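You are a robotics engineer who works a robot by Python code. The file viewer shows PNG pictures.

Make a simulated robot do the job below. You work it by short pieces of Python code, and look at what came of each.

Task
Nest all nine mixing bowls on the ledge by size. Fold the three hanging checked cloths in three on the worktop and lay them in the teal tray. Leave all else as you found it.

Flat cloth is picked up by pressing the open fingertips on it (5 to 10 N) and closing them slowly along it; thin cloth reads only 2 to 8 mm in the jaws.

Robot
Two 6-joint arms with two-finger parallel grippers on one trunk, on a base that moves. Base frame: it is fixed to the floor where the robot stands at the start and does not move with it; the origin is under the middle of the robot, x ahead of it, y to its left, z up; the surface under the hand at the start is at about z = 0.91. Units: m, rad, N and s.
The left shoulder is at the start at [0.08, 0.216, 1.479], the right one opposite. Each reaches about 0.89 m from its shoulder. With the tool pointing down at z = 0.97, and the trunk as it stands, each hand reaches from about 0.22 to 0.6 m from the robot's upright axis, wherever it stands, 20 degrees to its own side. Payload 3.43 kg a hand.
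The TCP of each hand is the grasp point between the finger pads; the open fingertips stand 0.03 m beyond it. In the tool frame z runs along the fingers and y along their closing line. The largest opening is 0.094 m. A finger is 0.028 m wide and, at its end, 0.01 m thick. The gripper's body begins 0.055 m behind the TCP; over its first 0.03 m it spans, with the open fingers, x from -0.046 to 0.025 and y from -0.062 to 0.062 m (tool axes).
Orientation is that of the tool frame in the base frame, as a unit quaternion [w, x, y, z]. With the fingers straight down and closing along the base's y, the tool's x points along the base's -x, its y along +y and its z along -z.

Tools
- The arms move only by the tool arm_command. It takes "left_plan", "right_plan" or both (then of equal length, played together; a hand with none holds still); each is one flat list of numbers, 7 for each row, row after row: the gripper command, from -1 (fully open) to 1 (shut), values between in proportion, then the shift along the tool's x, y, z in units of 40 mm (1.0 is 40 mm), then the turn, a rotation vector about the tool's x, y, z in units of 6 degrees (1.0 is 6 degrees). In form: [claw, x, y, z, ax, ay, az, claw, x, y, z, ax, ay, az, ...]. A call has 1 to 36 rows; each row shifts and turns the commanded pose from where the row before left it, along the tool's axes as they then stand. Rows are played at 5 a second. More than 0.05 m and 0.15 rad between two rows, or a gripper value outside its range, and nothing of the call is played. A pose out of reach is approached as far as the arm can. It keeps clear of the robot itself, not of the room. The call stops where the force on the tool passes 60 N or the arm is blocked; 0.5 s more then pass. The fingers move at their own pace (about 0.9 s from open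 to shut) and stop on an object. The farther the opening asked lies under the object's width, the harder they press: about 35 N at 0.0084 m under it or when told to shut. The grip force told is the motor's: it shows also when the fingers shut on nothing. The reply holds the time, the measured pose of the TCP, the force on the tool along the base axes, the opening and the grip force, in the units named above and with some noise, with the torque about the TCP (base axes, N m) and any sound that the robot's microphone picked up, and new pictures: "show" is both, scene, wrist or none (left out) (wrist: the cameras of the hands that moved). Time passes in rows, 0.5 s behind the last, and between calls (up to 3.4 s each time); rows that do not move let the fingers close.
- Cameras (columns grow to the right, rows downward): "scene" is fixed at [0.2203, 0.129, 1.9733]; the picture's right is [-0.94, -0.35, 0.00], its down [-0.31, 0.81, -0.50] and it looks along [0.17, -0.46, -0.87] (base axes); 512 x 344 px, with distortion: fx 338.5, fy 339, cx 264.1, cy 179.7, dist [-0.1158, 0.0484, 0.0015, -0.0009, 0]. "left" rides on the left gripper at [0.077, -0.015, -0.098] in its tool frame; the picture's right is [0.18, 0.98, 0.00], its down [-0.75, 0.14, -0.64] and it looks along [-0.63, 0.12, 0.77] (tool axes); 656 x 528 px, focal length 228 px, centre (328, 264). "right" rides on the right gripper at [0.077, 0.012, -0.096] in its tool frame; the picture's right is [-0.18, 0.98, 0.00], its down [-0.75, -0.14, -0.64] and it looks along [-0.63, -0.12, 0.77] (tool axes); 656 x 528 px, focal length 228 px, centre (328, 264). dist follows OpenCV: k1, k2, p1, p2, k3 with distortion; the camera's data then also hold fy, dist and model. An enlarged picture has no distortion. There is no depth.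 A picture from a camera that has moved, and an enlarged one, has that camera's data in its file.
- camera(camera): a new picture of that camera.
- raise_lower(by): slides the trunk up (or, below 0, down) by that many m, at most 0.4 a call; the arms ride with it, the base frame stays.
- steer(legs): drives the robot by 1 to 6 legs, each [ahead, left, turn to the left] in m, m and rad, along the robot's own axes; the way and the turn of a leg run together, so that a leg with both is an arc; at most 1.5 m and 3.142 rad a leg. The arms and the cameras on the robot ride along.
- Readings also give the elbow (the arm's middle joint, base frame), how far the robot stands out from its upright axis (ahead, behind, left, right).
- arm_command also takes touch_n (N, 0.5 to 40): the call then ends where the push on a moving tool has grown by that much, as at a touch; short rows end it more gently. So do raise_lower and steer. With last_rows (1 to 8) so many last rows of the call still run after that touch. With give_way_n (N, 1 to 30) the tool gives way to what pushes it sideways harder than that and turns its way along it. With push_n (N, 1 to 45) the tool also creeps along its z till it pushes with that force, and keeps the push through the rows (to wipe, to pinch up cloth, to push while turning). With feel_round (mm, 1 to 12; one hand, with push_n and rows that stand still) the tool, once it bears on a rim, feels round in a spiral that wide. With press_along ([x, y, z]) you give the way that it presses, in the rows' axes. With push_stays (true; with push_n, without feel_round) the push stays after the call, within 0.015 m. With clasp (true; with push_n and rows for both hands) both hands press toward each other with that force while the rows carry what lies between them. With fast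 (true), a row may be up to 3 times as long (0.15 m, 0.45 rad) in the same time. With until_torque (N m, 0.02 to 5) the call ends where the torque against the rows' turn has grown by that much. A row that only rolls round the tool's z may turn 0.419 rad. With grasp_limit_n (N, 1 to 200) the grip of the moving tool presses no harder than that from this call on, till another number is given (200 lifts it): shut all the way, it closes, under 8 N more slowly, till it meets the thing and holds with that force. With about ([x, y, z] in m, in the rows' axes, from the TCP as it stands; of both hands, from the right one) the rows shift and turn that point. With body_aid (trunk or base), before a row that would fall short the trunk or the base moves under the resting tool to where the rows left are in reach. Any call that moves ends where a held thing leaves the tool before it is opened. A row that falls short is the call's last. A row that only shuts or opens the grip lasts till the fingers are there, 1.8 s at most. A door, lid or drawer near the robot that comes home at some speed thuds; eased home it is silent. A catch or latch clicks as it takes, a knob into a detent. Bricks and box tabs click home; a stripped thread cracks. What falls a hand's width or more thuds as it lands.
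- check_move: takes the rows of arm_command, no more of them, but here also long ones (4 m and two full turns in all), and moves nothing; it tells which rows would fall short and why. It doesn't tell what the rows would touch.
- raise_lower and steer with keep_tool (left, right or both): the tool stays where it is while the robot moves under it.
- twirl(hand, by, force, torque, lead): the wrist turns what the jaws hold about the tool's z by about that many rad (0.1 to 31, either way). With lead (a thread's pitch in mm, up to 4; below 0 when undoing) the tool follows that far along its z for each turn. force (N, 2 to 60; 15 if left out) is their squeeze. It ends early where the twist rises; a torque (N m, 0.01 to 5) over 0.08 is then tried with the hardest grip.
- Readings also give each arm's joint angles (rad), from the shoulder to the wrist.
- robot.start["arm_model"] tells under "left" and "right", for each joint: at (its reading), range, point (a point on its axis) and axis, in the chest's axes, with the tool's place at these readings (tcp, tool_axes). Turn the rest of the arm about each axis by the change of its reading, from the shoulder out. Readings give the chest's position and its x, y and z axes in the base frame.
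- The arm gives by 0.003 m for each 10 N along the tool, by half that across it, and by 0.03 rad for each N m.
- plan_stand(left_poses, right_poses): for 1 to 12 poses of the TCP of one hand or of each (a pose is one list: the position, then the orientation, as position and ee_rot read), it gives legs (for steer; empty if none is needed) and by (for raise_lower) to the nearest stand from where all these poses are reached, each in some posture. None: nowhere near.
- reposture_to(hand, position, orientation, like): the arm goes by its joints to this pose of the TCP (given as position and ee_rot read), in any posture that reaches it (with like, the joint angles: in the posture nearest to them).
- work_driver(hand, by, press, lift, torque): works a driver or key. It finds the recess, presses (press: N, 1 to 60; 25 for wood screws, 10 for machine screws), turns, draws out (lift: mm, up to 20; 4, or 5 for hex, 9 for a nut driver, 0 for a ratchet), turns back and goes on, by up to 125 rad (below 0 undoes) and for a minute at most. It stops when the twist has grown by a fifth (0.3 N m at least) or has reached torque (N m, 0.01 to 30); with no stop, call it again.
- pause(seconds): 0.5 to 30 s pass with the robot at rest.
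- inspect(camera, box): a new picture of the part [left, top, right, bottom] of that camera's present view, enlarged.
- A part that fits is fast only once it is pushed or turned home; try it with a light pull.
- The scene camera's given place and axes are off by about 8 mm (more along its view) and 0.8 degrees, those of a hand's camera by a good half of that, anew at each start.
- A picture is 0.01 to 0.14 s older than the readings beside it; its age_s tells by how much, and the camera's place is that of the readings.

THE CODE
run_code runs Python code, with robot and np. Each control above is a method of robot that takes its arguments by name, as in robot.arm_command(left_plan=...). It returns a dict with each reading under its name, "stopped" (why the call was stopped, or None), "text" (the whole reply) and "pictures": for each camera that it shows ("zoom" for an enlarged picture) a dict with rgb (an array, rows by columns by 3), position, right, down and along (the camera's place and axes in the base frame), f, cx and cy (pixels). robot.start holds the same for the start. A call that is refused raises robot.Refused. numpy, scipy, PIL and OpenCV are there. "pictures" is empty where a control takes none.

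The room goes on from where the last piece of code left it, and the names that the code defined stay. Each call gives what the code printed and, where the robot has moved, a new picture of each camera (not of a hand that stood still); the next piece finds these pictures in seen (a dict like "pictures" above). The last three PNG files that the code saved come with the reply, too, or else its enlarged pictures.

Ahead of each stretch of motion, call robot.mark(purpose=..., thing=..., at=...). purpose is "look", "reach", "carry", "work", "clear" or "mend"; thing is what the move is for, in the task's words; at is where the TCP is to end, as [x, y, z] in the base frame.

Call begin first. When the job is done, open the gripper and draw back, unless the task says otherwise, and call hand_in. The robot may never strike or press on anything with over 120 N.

Request:
begin()

```text
The code runs in /workdir/runs/start0.
clock: 0.0
left_position: [0.5632, 0.0629, 1.0355]
left_ee_rot: [0.0, 0.0, 1.0, 0.0]
left_ft_force: [0.0, 0.0, 0.0]
left_ft_torque: [0.0, 0.0, 0.0]
left_opening: 0.0941
left_finger_force: 0.0
left_joint angles: [-0.305, 0.461, 0.0, 1.447, 0.0, -1.908, 0.305]
left_elbow: [0.266, 0.157, 1.171]
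right_position: [0.4722, -0.428, 1.0348]
right_ee_rot: [-0.001, 0.001, 1.0, 0.0]
right_ft_force: [0.0, 0.0, 0.0]
right_ft_torque: [0.0, 0.0, 0.0]
right_opening: 0.0941
right_finger_force: 0.1
right_joint angles: [0.496, 0.297, 0.0, 1.7, -0.002, -1.997, -0.496]
right_elbow: [0.204, -0.283, 1.143]
trunk travel left (down, up): [-0.81, 0.03]
robot x, y, heading: [-0.0006, -0.0015, 0.004]
stands out: [0.61, 0.33, 0.3, 0.49]
chest position: [0.0004, -0.0001, 1.4784]
chest axes: [[1.0, 0.0, -0.0002], [0.0, 1.0, 0.0001], [0.0002, -0.0001, 1.0]]
at 0 s; pictures: scene, right, left
```

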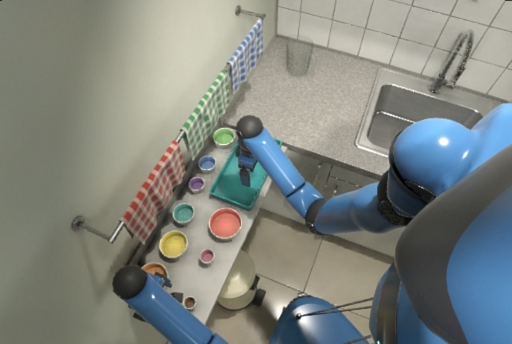

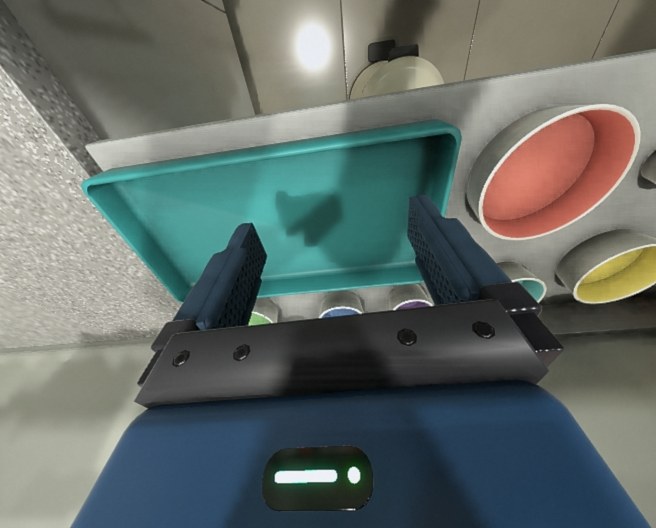

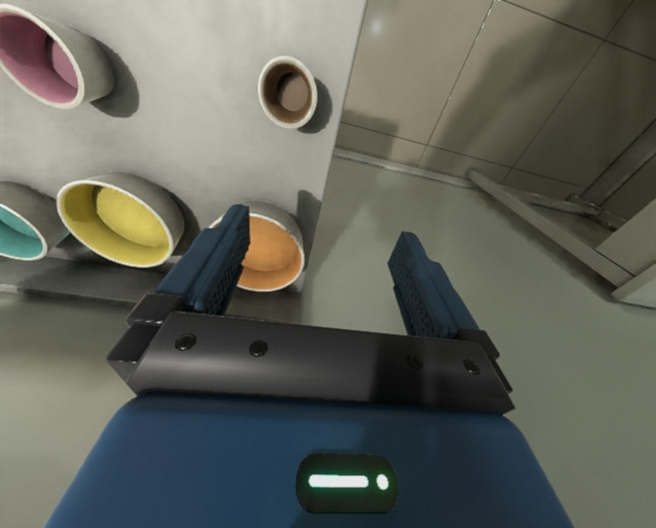

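```python
from PIL import Image
import cv2, json
print(robot.start.keys())
for k,v in robot.start['pictures'].items():
    print(k,{a:(b if a!='rgb' else b.shape) for a,b in v.items()})
print(robot.start['arm_model'])
r=robot.inspect(camera='scene',box=[100,110,300,330])
z=r['pictures']['zoom']; print({a:(b if a!='rgb' else b.shape) for a,b in z.items()})
Z1=z
r=robot.inspect(camera='scene',box=[60,0,300,260])
Z2=r['pictures']['zoom']
r=robot.inspect(camera='scene',box=[210,0,512,220])
Z3=r['pictures']['zoom']
```

```text
dict_keys(['stopped', 'text', 'clock', 'left_position', 'left_ee_rot', 'left_ft_force', 'left_ft_torque', 'left_opening', 'left_finger_force', 'left_joint angles', 'left_elbow', 'right_position', 'right_ee_rot', 'right_ft_force', 'right_ft_torque', 'right_opening', 'right_finger_force', 'right_joint angles', 'right_elbow', 'trunk travel left (down, up)', 'robot x, y, heading', 'stands out', 'chest position', 'chest axes', 'pictures', 'arm_model'])
scene {'position': array([0.2203, 0.129 , 1.9733]), 'right': array([-0.9359, -0.3523,  0.    ]), 'down': array([-0.3058,  0.8125, -0.4963]), 'along': array([ 0.1749, -0.4645, -0.8681]), 'f': 338.5, 'cx': 264.1, 'cy': 179.7, 'fy': 339.0, 'dist': array([-0.1158,  0.0484,  0.0015, -0.0009,  0.    ]), 'model': 'radial', 'age_s': 0.044, 'rgb': (344, 512, 3)}
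right {'position': array([ 0.3951, -0.4153,  1.1309]), 'right': array([ 0.1849,  0.9827, -0.0017]), 'down': array([ 0.7551, -0.141 ,  0.6403]), 'along': array([ 0.629 , -0.1197, -0.7681]), 'f': 227.9, 'cx': 328.0, 'cy': 264.0, 'age_s': 0.036, 'rgb': (528, 656, 3)}
left {'position': array([0.4865, 0.0484, 1.1336]), 'right': array([-1.841e-01,  9.829e-01,  8.000e-04]), 'down': array([0.7547, 0.1409, 0.6408]), 'along': array([ 0.6298,  0.1186, -0.7677]), 'f': 227.9, 'cx': 328.0, 'cy': 264.0, 'age_s': 0.049, 'rgb': (528, 656, 3)}
{'left': {'at': [-0.30613, 0.46164, 0.0, 1.44653, -0.00017, -1.90817, 0.30596], 'range': [[-1.8675, 1.8675], [-1.15192, 2.16421], [0.0, 0.0], [0.03491, 2.56563], [-2.86234, 2.86234], [-2.00713, 2.00713], [-3.00197, 3.00197]], 'point': [[0.0796, 0.2158, 0.1021], [0.0796, 0.2158, 0.0002], [0.1258, 0.2011, -0.0971], [0.2652, 0.1571, -0.3078], [0.3683, 0.1245, -0.309], [0.5626, 0.0631, -0.2375], [0.5626, 0.0631, -0.3075]], 'axis': [[-0.0002, 0.0001, 1.0], [-0.3014, -0.9535, 0.0], [0.0, 0.0, 0.0], [-0.3014, -0.9535, 0.0], [-0.8997, 0.2844, -0.3312], [-0.3013, -0.9535, -0.0002], [-0.0003, -0.0001, 1.0]], 'slides': [False, False, False, False, False, False, False], 'tcp': [0.5627, 0.0631, -0.4425], 'tool_axes': [[-1.0, 0.0002, -0.0003], [0.0002, 1.0, 0.0001], [0.0003, 0.0001, -1.0]]}, 'right': {'at': [0.49602, 0.29653, 0.0, 1.69943, -0.00087, -1.99666, -0.49515], 'range': [[-1.8675, 1.8675], [-1.15192, 2.16421], [0.0, 0.0], [0.03491, 2.56563], [-2.86234, 2.86234], [-2.00713, 2.00713], [-3.00197, 3.00197]], 'point': [[0.0796, -0.2155, 0.1021], [0.0796, -0.2155, 0.0002], [0.1076, -0.2306, -0.1037], [0.204, -0.2828, -0.3355], [0.2988, -0.3341, -0.3273], [0.4718, -0.4277, -0.2381], [0.4718, -0.4278, -0.3081]], 'axis': [[0.0002, -0.0001, -1.0], [-0.4759, -0.8795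, 0.0], [0.0, 0.0, 0.0], [-0.4759, -0.8795, 0.0], [0.801, -0.4335, 0.4128], [-0.4763, -0.8793, 0.0008], [-0.0007, -0.0005, -1.0]], 'slides': [False, False, False, False, False, False, False], 'tcp': [0.4717, -0.4278, -0.4431], 'tool_axes': [[-1.0, 0.0012, 0.0007], [0.0012, 1.0, -0.0005], [-0.0007, -0.0005, -1.0]]}}
{'position': array([0.2203, 0.129 , 1.9733]), 'right': array([-0.9359, -0.3523,  0.    ]), 'down': array([-0.3058,  0.8125, -0.4963]), 'along': array([ 0.1749, -0.4645, -0.8681]), 'f': 512.6, 'cx': 357.6, 'cy': 108.7, 'age_s': 0.044, 'rgb': (346, 512, 3)}
at 0 s; pictures: 002_zoom.png, 003_zoom.png, 004_zoom.png
```

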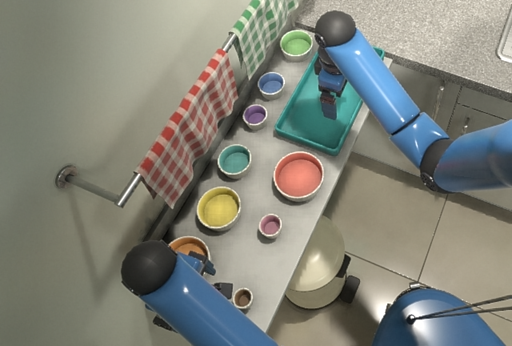

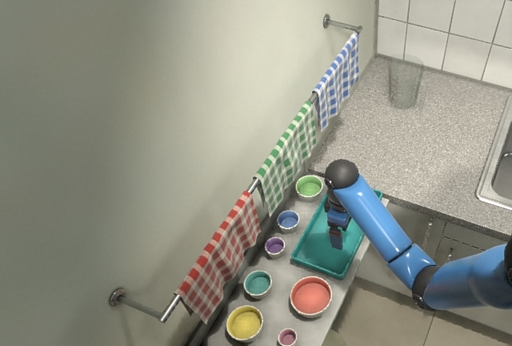

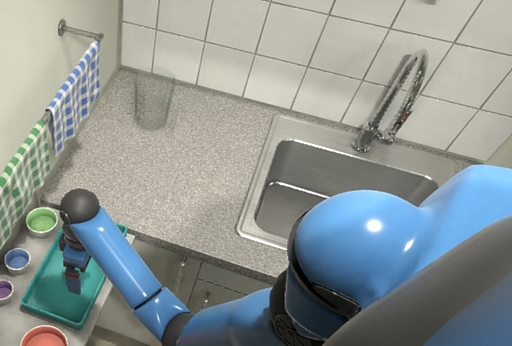

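```python
from scipy.spatial.transform import Rotation as Rot
def ray(p,u,v):
    if 'dist' in p and p.get('dist') is not None:
        K=np.array([[p['f'],0,p['cx']],[0,p.get('fy',p['f']),p['cy']],[0,0,1]])
        xy=cv2.undistortPoints(np.array([[[u,v]]],float),K,np.array(p['dist']))[0,0]
    else:
        xy=((u-p['cx'])/p['f'],(v-p['cy'])/p['f'])
    d=np.array(p['right'])*xy[0]+np.array(p['down'])*xy[1]+np.array(p['along'])
    return d/np.linalg.norm(d)
def onplane(p,u,v,val,ax=2):
    d=ray(p,u,v); o=np.array(p['position']); return o+d*(val-o[ax])/d[ax]
def proj(p,X):
    X=np.atleast_2d(X)-np.array(p['position'])
    c=np.stack([X@p['right'],X@p['down'],X@p['along']],1)
    x=c[:,0]/c[:,2]; y=c[:,1]/c[:,2]
    if p.get('dist') is not None:
        k1,k2,p1,p2,k3=p['dist']; r2=x*x+y*y; g=1+k1*r2+k2*r2*r2+k3*r2**3
        x,y=x*g+2*p1*x*y+p2*(r2+2*x*x), y*g+p1*(r2+2*y*y)+2*p2*x*y
    return np.stack([x*p['f']+p['cx'],y*p.get('fy',p['f'])+p['cy']],1)
def tri(obs):
    A=np.zeros((3,3));b=np.zeros(3)
    for p,u,v in obs:
        d=ray(p,u,v);M=np.eye(3)-np.outer(d,d);A+=M;b+=M@np.array(p['position'])
    X=np.linalg.solve(A,b)
    return X,[float(np.linalg.norm(np.cross(X-p['position'],ray(p,u,v)))) for p,u,v in obs]
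def save(p,name,s=2):
    im=p['rgb'] if isinstance(p,dict) else p
    Image.fromarray(im.astype(np.uint8)).resize((int(im.shape[1]*s),int(im.shape[0]*s)),Image.BICUBIC).save(name)
np.set_printoptions(precision=4,suppress=True)
S0=robot.start['pictures']
A1=robot.inspect(camera='scene',box=[130,190,260,280])['pictures']['zoom']
A2=robot.inspect(camera='scene',box=[165,115,295,215])['pictures']['zoom']
A3=robot.inspect(camera='scene',box=[120,245,250,335])['pictures']['zoom']
save(A1,'a1.png');save(A2,'a2.png');save(A3,'a3.png')
```

```text
at 0 s; pictures: a1.png, a2.png, a3.png
```

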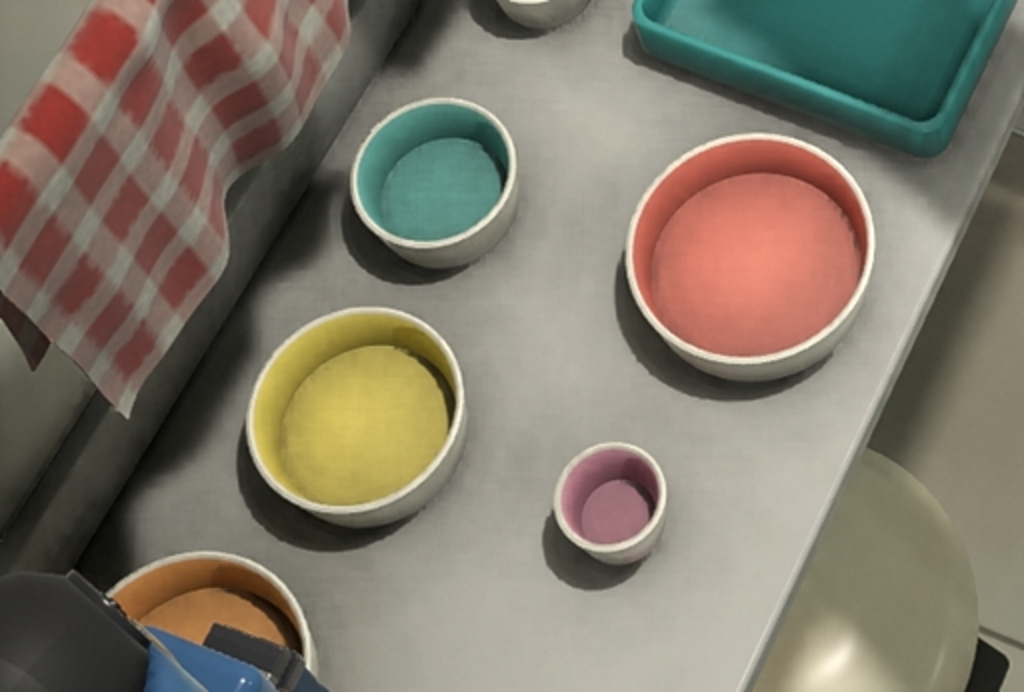

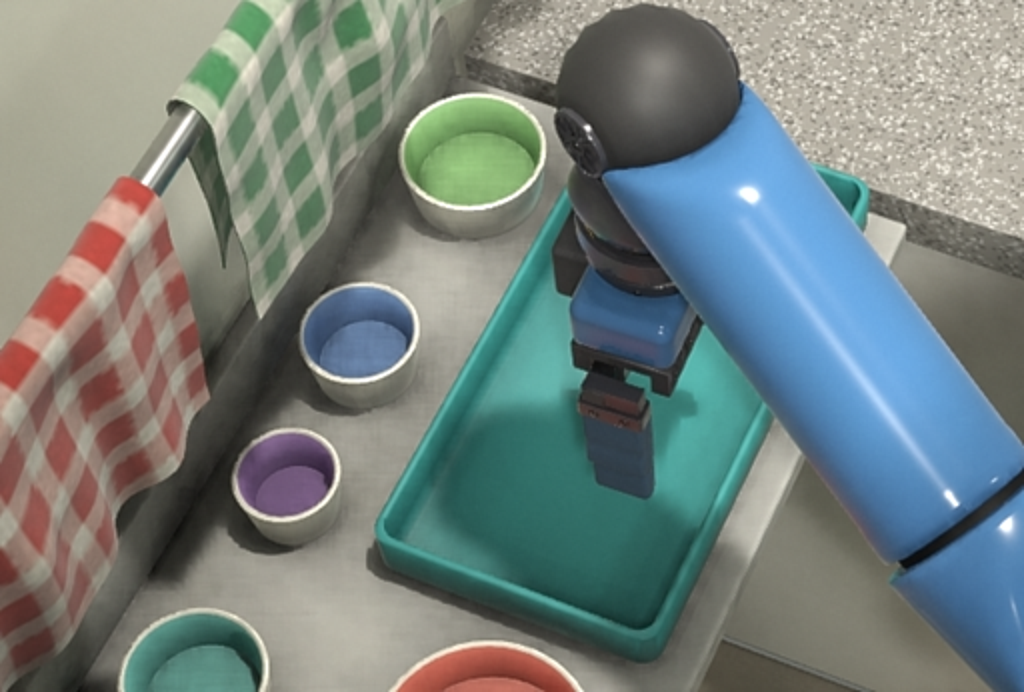

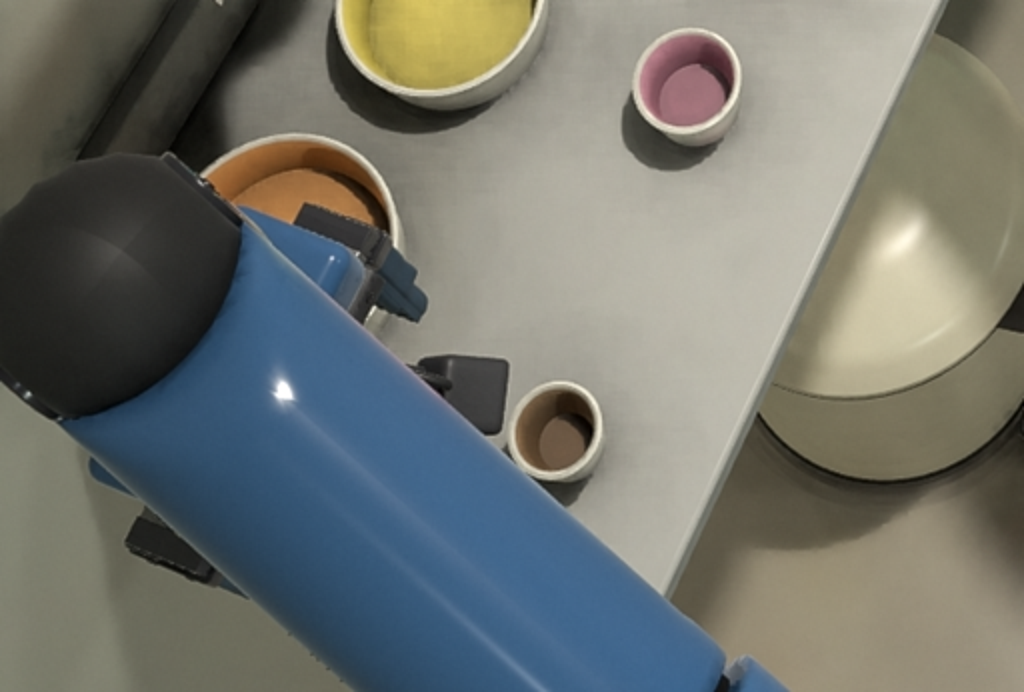

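```python
L1=robot.inspect(camera='left',box=[0,0,370,300])['pictures']['zoom']
R1=robot.inspect(camera='right',box=[380,70,656,330])['pictures']['zoom']
R2=robot.inspect(camera='right',box=[50,80,490,350])['pictures']['zoom']
for p in (L1,R1,R2): print(p['rgb'].shape,p['f'],p['cx'],p['cy'])
save(L1,'a1.png');save(R1,'a2.png');save(R2,'a3.png')
```

```text
(528, 656, 3) 401.1 577.3 464.6
(528, 656, 3) 462.8 -10.1 394.0
(528, 656, 3) 339.7 414.5 337.1
at 0 s; pictures: a1.png, a2.png, a3.png
```

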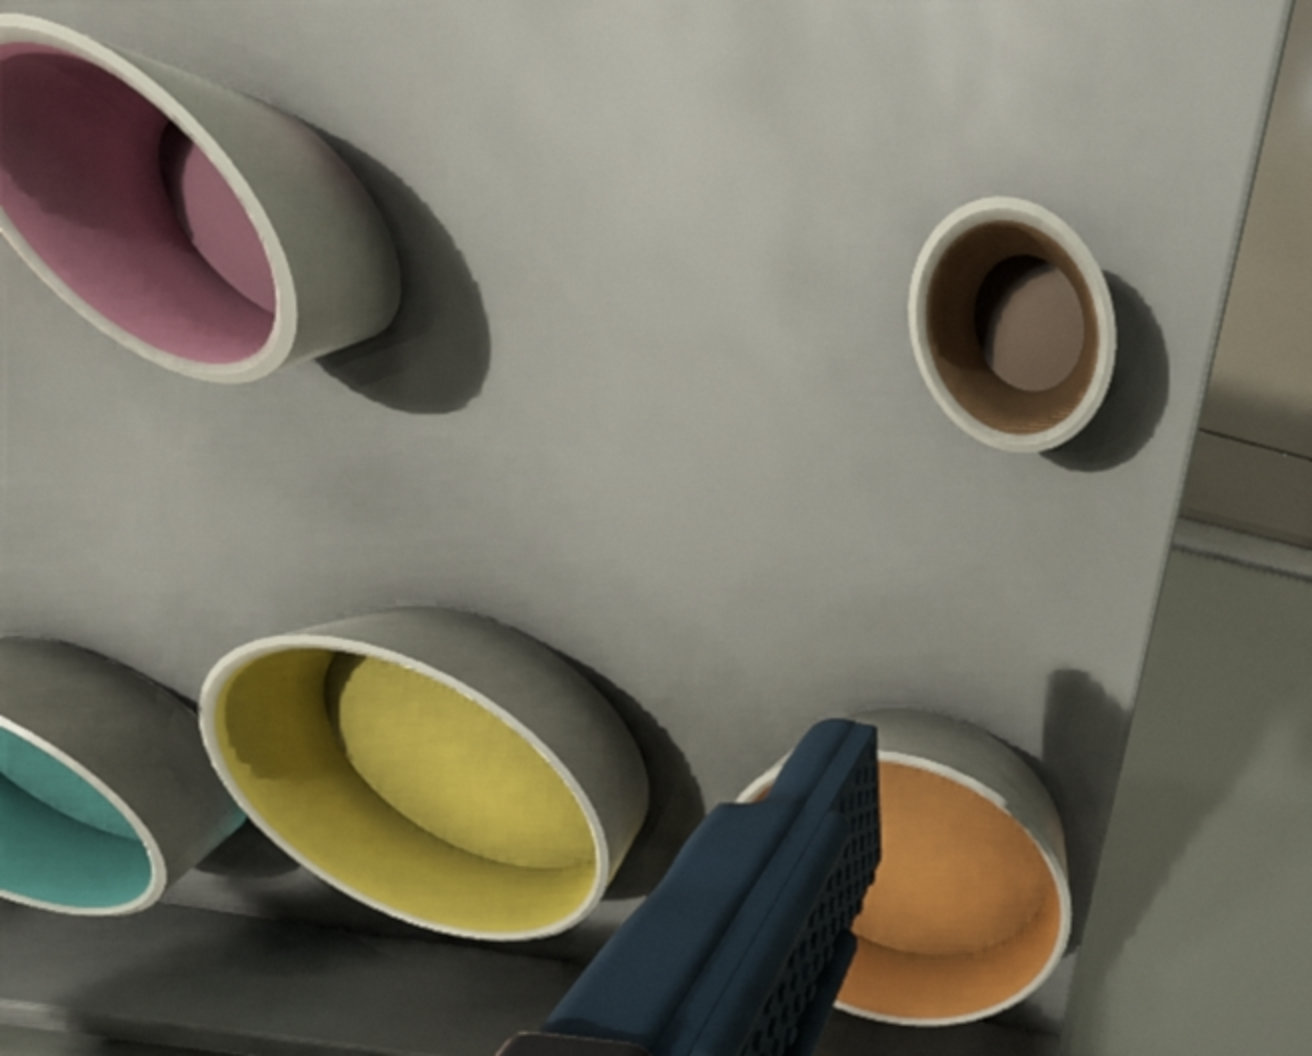

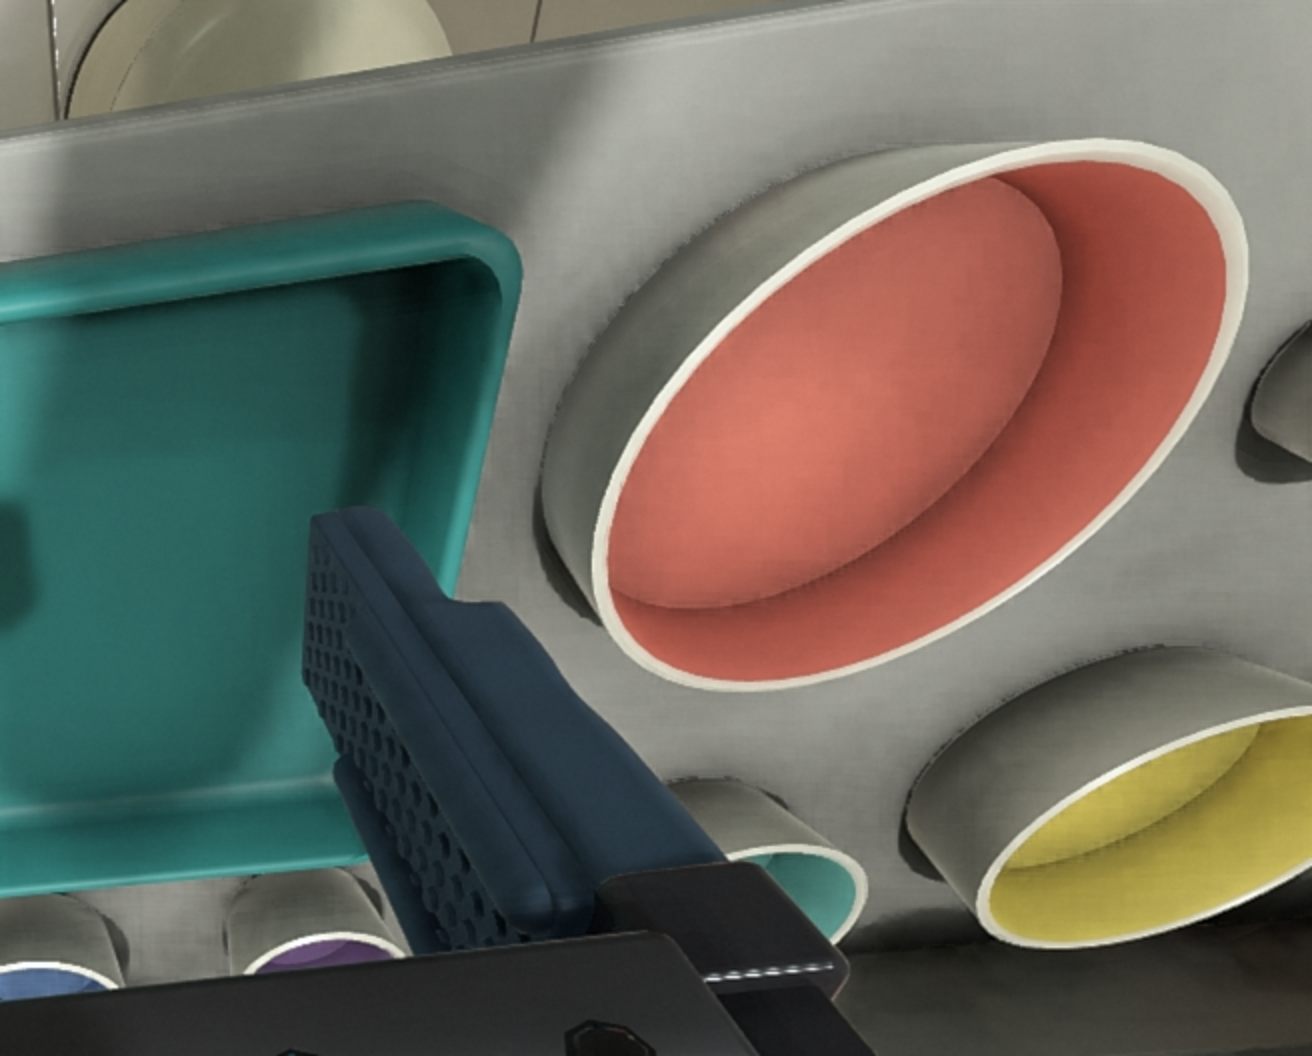

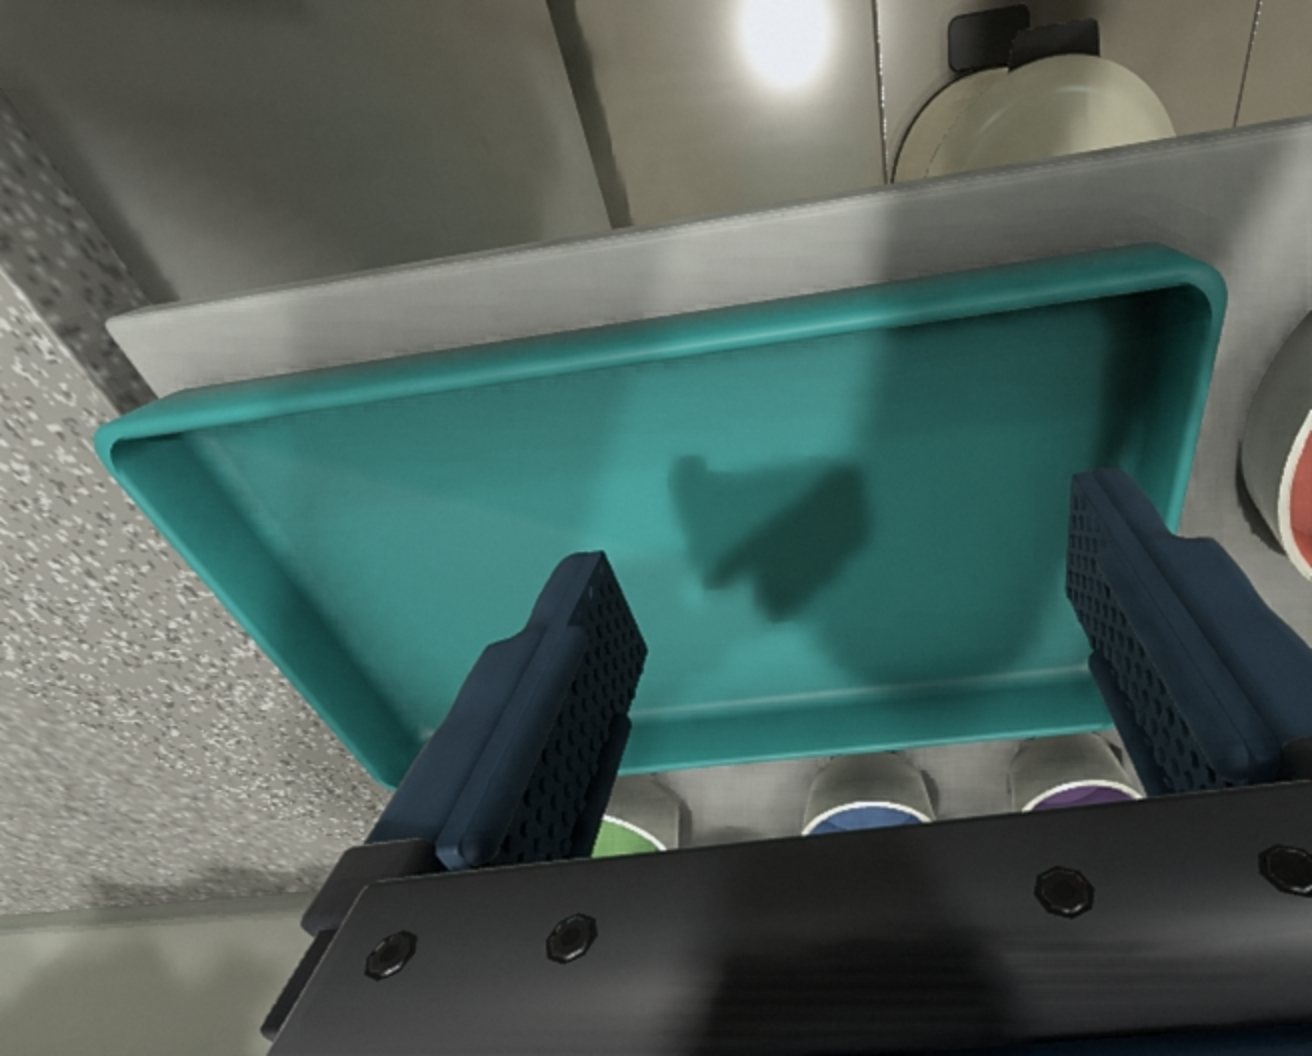

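```python
def blob(p,u,v,dh=12,smin=50,show=None):
    hsv=cv2.cvtColor(cv2.GaussianBlur(p['rgb'].astype(np.uint8),(3,3),0),cv2.COLOR_RGB2HSV).astype(int)
    h0=np.median(hsv[v-2:v+3,u-2:u+3,0])
    d=np.abs((hsv[...,0]-h0+90)%180-90)
    m=((d<dh)&(hsv[...,1]>smin)).astype(np.uint8)
    n,lab=cv2.connectedComponents(m)
    m=(lab==lab[v,u]).astype(np.uint8)
    c,_=cv2.findContours(m,cv2.RETR_EXTERNAL,cv2.CHAIN_APPROX_NONE)
    return max(c,key=len)[:,0,:].astype(float)
def rimpts(p,cu,cv_,init=None,n=72,w=7):
    # init: ellipse from colour; refine to the brightest ridge (rim centre line)
    g=p['rgb'].astype(float).min(2)
    from scipy.ndimage import map_coordinates
    (ex,ey),(a,b),ang=init
    t=np.linspace(0,2*np.pi,n,endpoint=False);th=np.radians(ang)
    P=np.stack([a/2*np.cos(t),b/2*np.sin(t)],1);N=np.stack([b*np.cos(t),a*np.sin(t)],1);N/=np.linalg.norm(N,axis=1)[:,None]
    Rm=np.array([[np.cos(th),-np.sin(th)],[np.sin(th),np.cos(th)]])
    P=P@Rm.T+[ex,ey];N=N@Rm.T
    out=[]
    s=np.arange(-w,w+.01,.25)
    for q,nn in zip(P,N):
        pts=q+s[:,None]*nn
        if pts.min()<1 or pts[:,0].max()>g.shape[1]-2 or pts[:,1].max()>g.shape[0]-2: continue
        val=map_coordinates(g,[pts[:,1],pts[:,0]],order=1)
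        dv=np.gradient(val); i=np.argmax(dv)
        if dv[i]>3: out.append(pts[i])
    return np.array(out)
def inner(p,u,v,**k):
    c=blob(p,u,v,**k)
    H,W=p['rgb'].shape[:2]
    c=c[(c[:,0]>1)&(c[:,0]<W-2)&(c[:,1]>1)&(c[:,1]<H-2)]
    e=cv2.fitEllipse(c.astype(np.float32))
    return rimpts(p,u,v,e,w=3.5),e
O={}
spec={'red':[('A1',A1,375,130),('R1',R1,440,200)],
 'yellow':[('A1',A1,182,212),('L1',L1,225,390),('R1',R1,570,440)],
 'teal':[('A1',A1,220,92),('L1',L1,25,420)],
 'pink':[('A1',A1,308,255),('L1',L1,70,130)],
 'brown':[('A3',A3,270,212),('L1',L1,480,160)],
 'green':[('A2',A2,238,82)],'blue':[('A2',A2,182,172)],'purple':[('A2',A2,145,243)]}
ims={}
for b,l in spec.items():
    for nm,p,u,v in l:
        pts,e=inner(p,u,v,smin=55,dh=14)
        O.setdefault(b,[]).append((nm,p,pts))
        im=ims.setdefault(nm,cv2.resize(p['rgb'].astype(np.uint8),None,fx=2,fy=2))
        for q in pts: cv2.circle(im,(int(q[0]*2+1),int(q[1]*2+1)),1,(0,0,255),-1)
        print(b,nm,len(pts),np.round(e[1],1))
Image.fromarray(np.vstack([ims['A1'],ims['A2'],ims['A3']])).save('a1.png')
Image.fromarray(np.vstack([ims['L1'],ims['R1']])).save('a2.png')
```

```text
red A1 72 [108.1 119. ]
red R1 72 [189.8 358.4]
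yellow A1 72 [ 92.5 106.8]
yellow L1 72 [112.5 212.4]
yellow R1 49 [ 80.4 222.7]
teal A1 72 [64.5 75.8]
teal L1 32 [ 72.3 193.7]
pink A1 72 [43.7 48.6]
pink L1 54 [ 93.6 201.7]
brown A3 72 [37.  42.4]
brown L1 72 [ 84.8 108.4]
green A2 72 [52.1 68. ]
blue A2 72 [42.9 53.5]
purple A2 72 [37.5 45.8]
at 0 s; pictures: none, as the robot has not moved
```

View /workdir/runs/start0/a2.png

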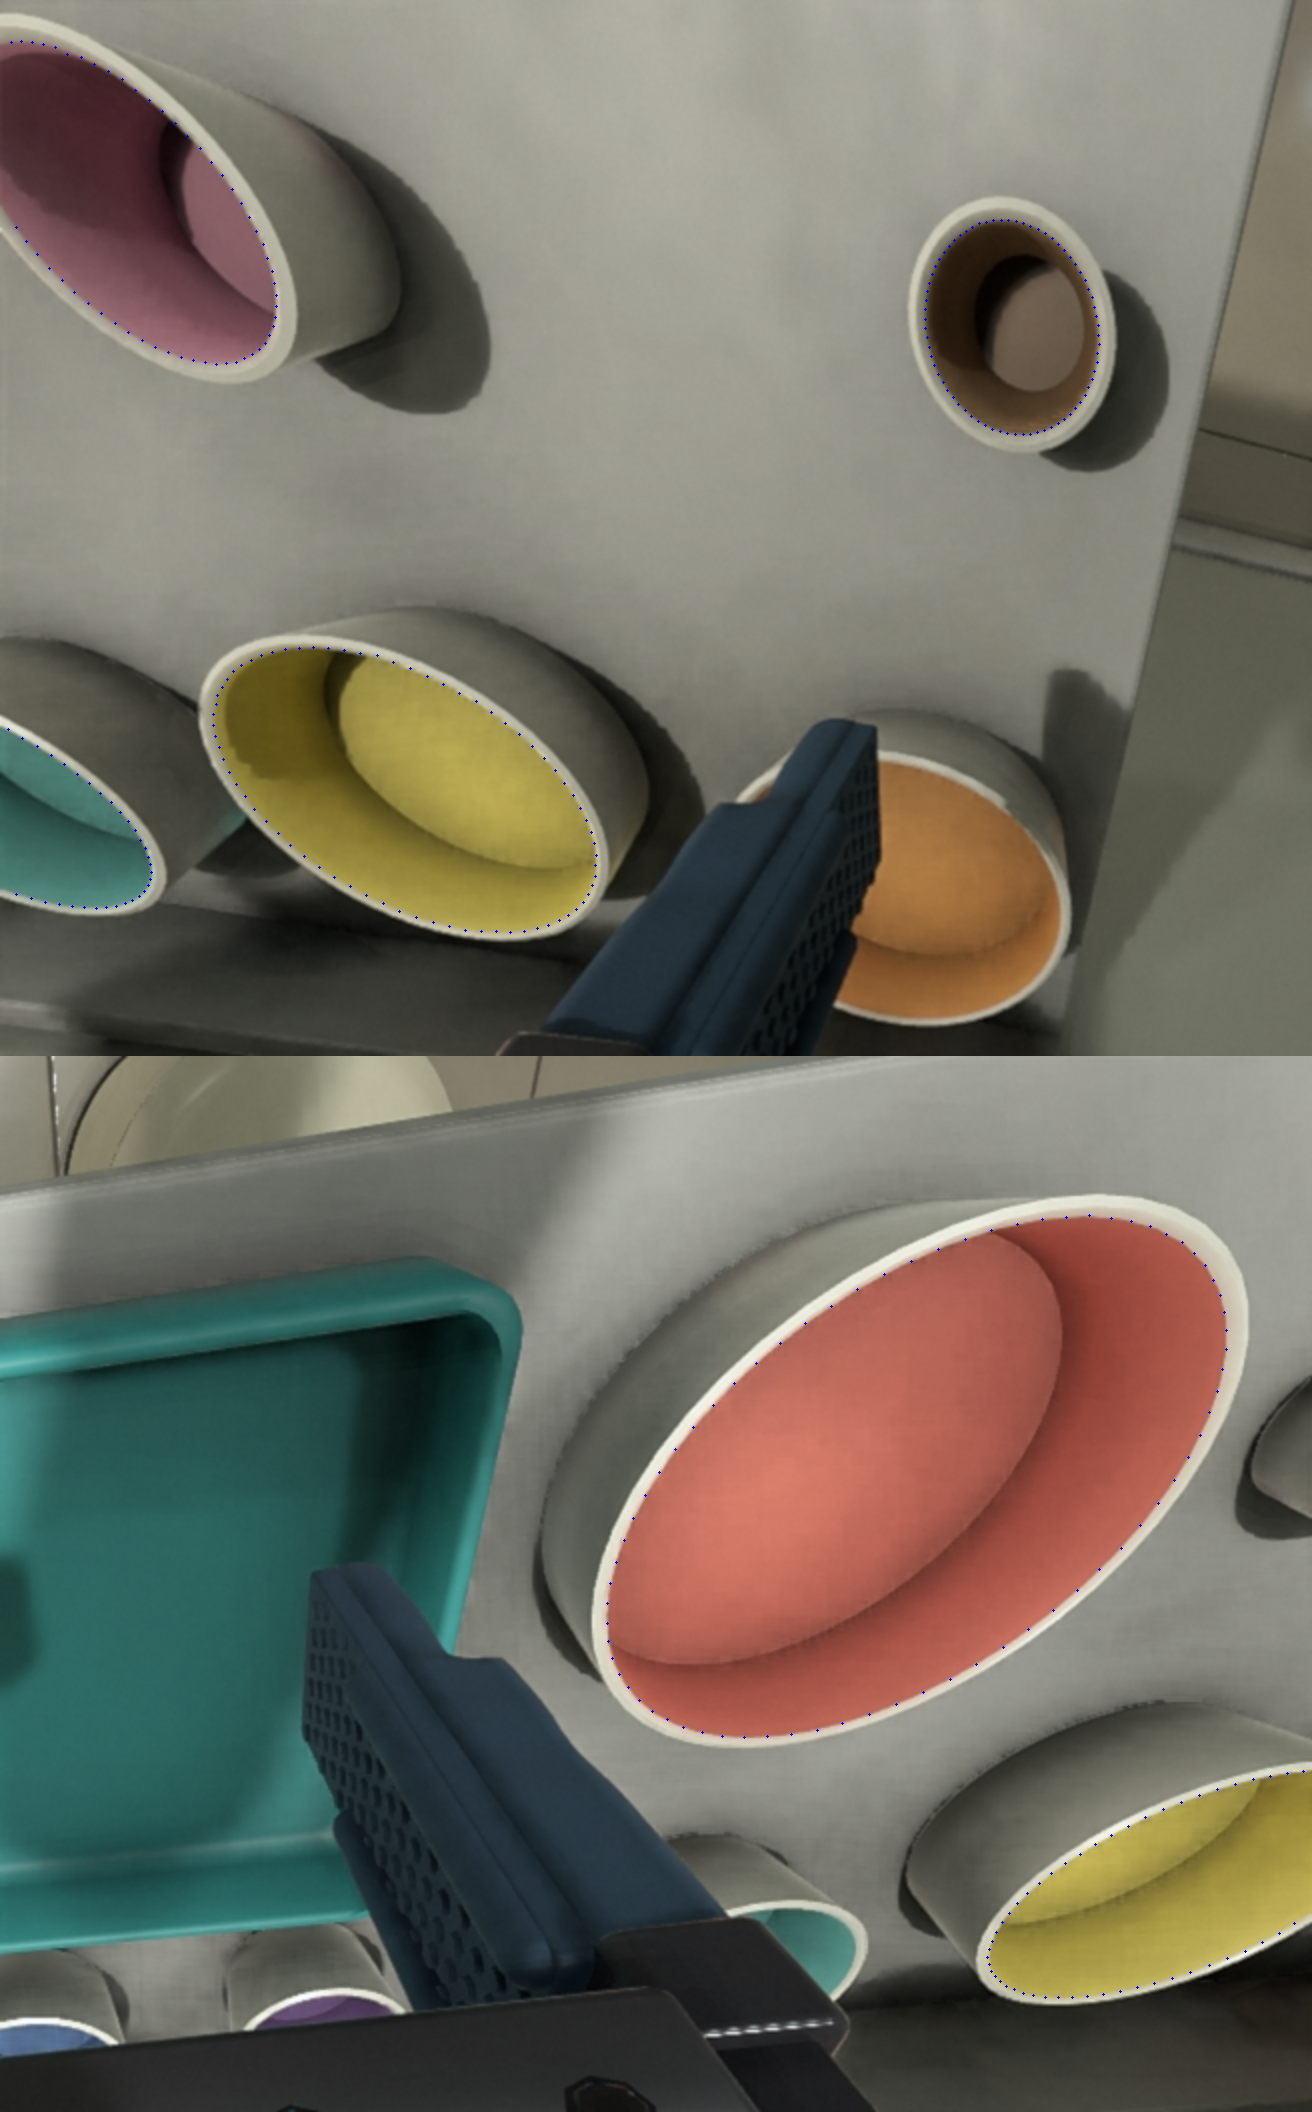

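View /workdir/runs/start0/a1.png

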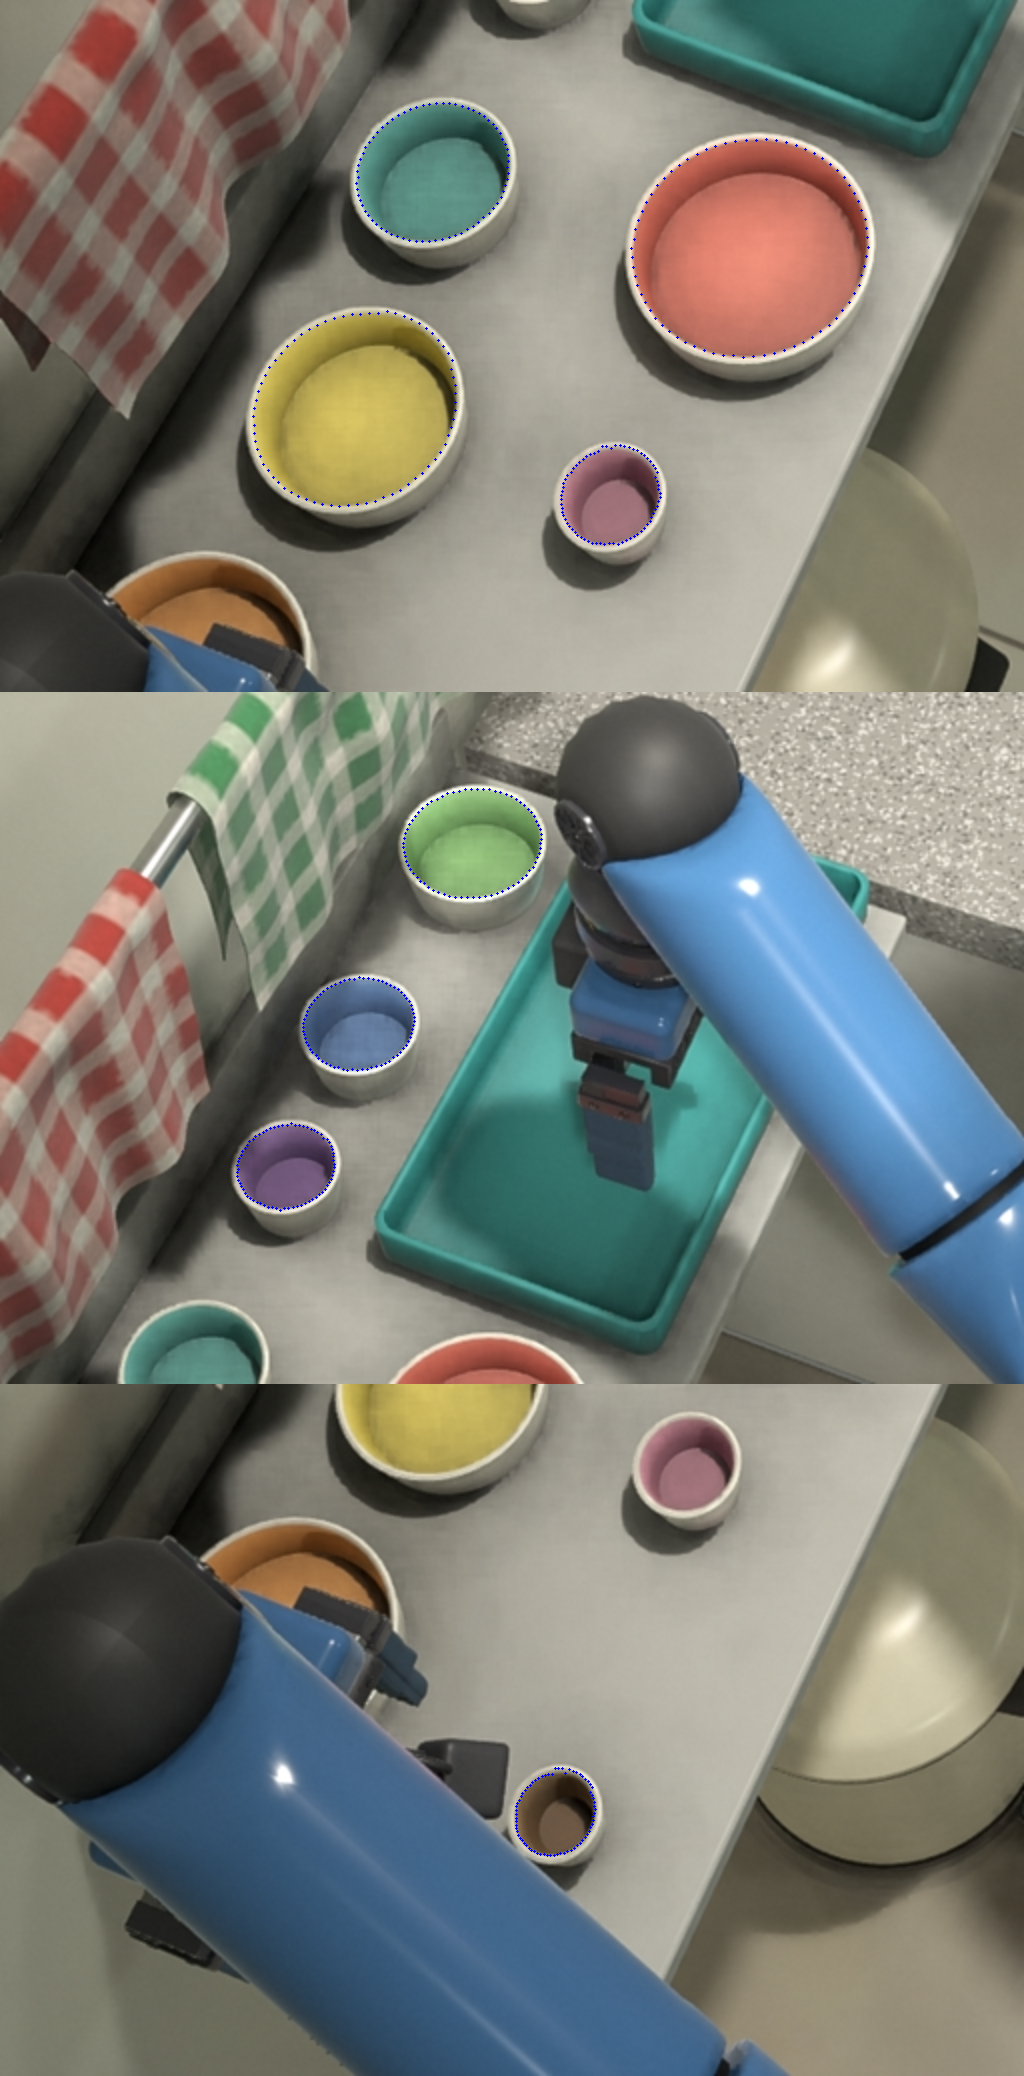

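```python
from scipy.optimize import least_squares
def adj(p,d):
    # d: 3 shift + 3 rotvec in the camera's own axes
    q=dict(p); M=np.stack([p['right'],p['down'],p['along']],1)
    q['position']=np.array(p['position'])+M@d[:3]
    M2=M@Rot.from_rotvec(d[3:6]).as_matrix()
    q['right'],q['down'],q['along']=M2[:,0],M2[:,1],M2[:,2]
    return q
def planepts(p,pts,z):
    x=(pts[:,0]-p['cx'])/p['f'];y=(pts[:,1]-p['cy'])/p['f']
    D=x[:,None]*p['right']+y[:,None]*p['down']+p['along']
    t=(z-p['position'][2])/D[:,2]
    return p['position']+D*t[:,None],t
# orange arcs
def arc(p,u,v,keep,**k):
    c=blob(p,u,v,**k); c=c[keep(c)]
    e=cv2.fitEllipse(c.astype(np.float32)); q=rimpts(p,u,v,e,w=3.5,n=120)
    from scipy.spatial import cKDTree
    d,_=cKDTree(c).query(q); return q[d<2]
O['orange']=[('L1',L1,arc(L1,480,440,lambda c:c[:,0]>446,smin=60,dh=10))]
c=blob(A3,150,78,smin=70,dh=10)
e=np.array([[103,89],[112,81],[125,74],[140,70],[155,69.5],[170,73],[182,82],[191,94],[195,106]],float)
O['orange'].append(('A3',A3,e))
names=['red','yellow','teal','pink','brown','orange']
def camof(nm): return {'A':0,'L':1,'R':2}[nm[0]]
def res(x):
    r=[];D=x[:18].reshape(3,6);B=x[18:].reshape(-1,4)
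    for b,c in zip(names,B):
        for nm,p,pts in O[b]:
            P,t=planepts(adj(p,D[camof(nm)]),pts,c[2])
            w=0.3 if (b=='orange' and nm=='A3') else 1
            r+=list(w*(np.linalg.norm(P[:,:2]-c[:2],axis=1)-c[3])/t*p['f']/1.5)
    r+=list(D[0]/np.array([.005,.005,.008,.008,.008,.008]))
    for i in(1,2): r+=list(D[i]/np.array([.003,.003,.004,.005,.005,.005]))
    return np.array(r)
x0=np.zeros(18);
for b in names:
    P,_=planepts(O[b][0][1],O[b][0][2],0.96); x0=np.r_[x0,P[:,:2].mean(0),0.96,0.04]
s=least_squares(res,x0,loss='soft_l1')
D=s.x[:18].reshape(3,6);print(D,np.std(res(s.x)))
cov=np.linalg.inv(s.jac.T@s.jac)
BW={}
for i,(b,c) in enumerate(zip(names,s.x[18:].reshape(-1,4))): print(b,c,np.sqrt(np.diag(cov))[18+4*i:22+4*i]);BW[b]=c
def fitc(P):
    A=np.c_[2*P[:,:2],np.ones(len(P))];w=np.linalg.lstsq(A,(P[:,:2]**2).sum(1),rcond=None)[0]
    return w[0],w[1],np.sqrt(w[2]+w[0]**2+w[1]**2)
for b in ['green','blue','purple']:
    for z in(0.95,0.96):
        P,_=planepts(adj(O[b][0][1],D[0]),O[b][0][2],z);print(b,z,np.array(fitc(P)))
```

```text
[[-0.0014 -0.0052 -0.0018  0.0152  0.0018  0.0122]
 [ 0.0003 -0.003   0.     -0.0022  0.0005  0.0053]
 [ 0.001   0.0009  0.0001 -0.0143  0.0054 -0.002 ]] 0.3064754340848336
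red [ 0.5003 -0.2473  0.9475  0.0517] [0.0029 0.0023 0.0033 0.0004]
yellow [ 0.6286 -0.122   0.9482  0.0428] [0.0033 0.0023 0.0033 0.0003]
teal [ 0.6473 -0.2316  0.9492  0.0337] [0.0034 0.0025 0.0034 0.0003]
pink [ 0.5106 -0.1241  0.9479  0.0204] [0.0029 0.0023 0.0034 0.0002]
brown [0.4996 0.025  0.947  0.0159] [0.003  0.0025 0.0039 0.0002]
orange [0.6406 0.0011 0.947  0.0473] [0.0045 0.0027 0.0047 0.0009]
green 0.95 [ 0.6471 -0.5738  0.0384]
green 0.96 [ 0.643 -0.567  0.038]
blue 0.95 [ 0.6558 -0.4417  0.0293]
blue 0.96 [ 0.6515 -0.4361  0.0291]
purple 0.95 [ 0.6539 -0.3491  0.0249]
purple 0.96 [ 0.6497 -0.3445  0.0247]
at 0 s; pictures: none, as the robot has not moved
```

```python
DS,DL,DR=D
a1,a2,a3,l1,r1,r2=adj(A1,DS),adj(A2,DS),adj(A3,DS),adj(L1,DL),adj(R1,DR),adj(R2,DR)
def h(pts): return np.array(pts,float)/2-0.25
def fitz(p,pts,c):
    f=lambda x:(np.linalg.norm(planepts(p,pts,x[0])[0][:,:2]-c[:2],axis=1)-x[1])
    s=least_squares(f,[0.92,c[3]]);return s.x,np.std(f(s.x))
print('red floor R1',fitz(r1,h([[625,597],[700,608],[800,590],[900,543],[1000,435],[1052,330],[1061,260],[1040,205],[1005,180]]),BW['red']))
print('red outer bottom',fitz(r1,h([[548,525],[542,470],[560,400],[620,310],[700,232],[780,180],[860,153]]),BW['red']))
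print('red outer rim',fitz(r1,h([[592,570],[620,460],[720,320],[850,217],[1000,152],[1100,139],[1200,175],[1249,270],[1200,410],[1050,568],[900,657],[750,692],[640,665]]),BW['red']))
print('yellow floor',fitz(l1,h([[338,655],[327,700],[345,750],[400,805],[470,848],[540,868],[585,862]]),BW['yellow']))
print('yellow outer bottom',fitz(l1,h([[430,606],[490,618],[560,657],[620,720],[648,790]]),BW['yellow']))
print('pink floor',fitz(l1,h([[168,125],[159,160],[170,210],[205,262],[240,295],[270,312]]),BW['pink']))
print('pink outer bottom',fitz(l1,h([[310,123],[350,162],[385,215],[400,275],[392,320]]),BW['pink']))
print('brown floor',fitz(l1,h([[1025,255],[985,275],[975,315],[990,365],[1035,391],[1070,372],[1084,325],[1065,272]]),BW['brown']))
# ledge corner, tray corners
print('ledge corner',tri([(a2,*h([906,224])),(r2,*h([106,322]))]))
print('tray c1',tri([(a2,*h([655,650])),(r2,*h([1215,272]))]))
print('tray c2',tri([(a2,*h([865,183])),(r2,*h([100,437]))]))
for q in ([380,528],[655,650],[865,183]): print(onplane(a2,*h(q),0.935))
for q in ([390,785],[1215,272],[100,437]): print(onplane(r2,*h(q),0.935))
print('ledge side',[onplane(l1,*h(q),0.91) for q in([1295,0],[1135,700],[1070,1000])])
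print('ledge back',[onplane(a1,*h(q),0.91) for q in([80,565],[320,170])])
```

```text
red floor R1 (array([0.9225, 0.0469]), np.float64(0.001083067855382161))
red outer bottom (array([0.9129, 0.05  ]), np.float64(0.0002839993310509552))
red outer rim (array([0.9475, 0.0548]), np.float64(0.0003524970669070177))
yellow floor (array([0.92  , 0.0387]), np.float64(0.0006084169781515801))
yellow outer bottom (array([0.9141, 0.0411]), np.float64(0.0003470274529163644))
pink floor (array([0.9227, 0.0152]), np.float64(0.0003428261178322312))
pink outer bottom (array([0.9133, 0.0191]), np.float64(0.00044107729691419473))
brown floor (array([0.919 , 0.0116]), np.float64(0.00016058241817392877))
ledge corner (array([ 0.4092, -0.6352,  0.9103]), [0.0009793556773761336, 0.0009793556773759655])
tray c1 (array([ 0.4444, -0.326 ,  0.9377]), [0.002359049379990287, 0.0023590493799902673])
tray c2 (array([ 0.434 , -0.6346,  0.9384]), [0.0015535066505713837, 0.001553506650571317])
[ 0.6006 -0.3435  0.935 ]
[ 0.4426 -0.3268  0.935 ]
[ 0.4363 -0.6374  0.935 ]
[ 0.5899 -0.6473  0.935 ]
[ 0.4476 -0.3247  0.935 ]
[ 0.433 -0.638  0.935]
ledge side [array([0.4439, 0.0679, 0.91  ]), array([0.5821, 0.0613, 0.91  ]), array([0.7078, 0.0566, 0.91  ])]
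ledge back [array([ 0.7209, -0.0282,  0.91  ]), array([ 0.713 , -0.2279,  0.91  ])]
at 0 s; pictures: none, as the robot has not moved
```

```python
B1=robot.inspect(camera='scene',box=[60,130,210,255])['pictures']['zoom']
B2=robot.inspect(camera='scene',box=[160,55,280,165])['pictures']['zoom']
B3=robot.inspect(camera='scene',box=[200,0,340,110])['pictures']['zoom']
save(B1,'b1.png');save(B2,'b2.png');save(B3,'b3.png')
```

```text
at 0 s; pictures: b1.png, b2.png, b3.png
```

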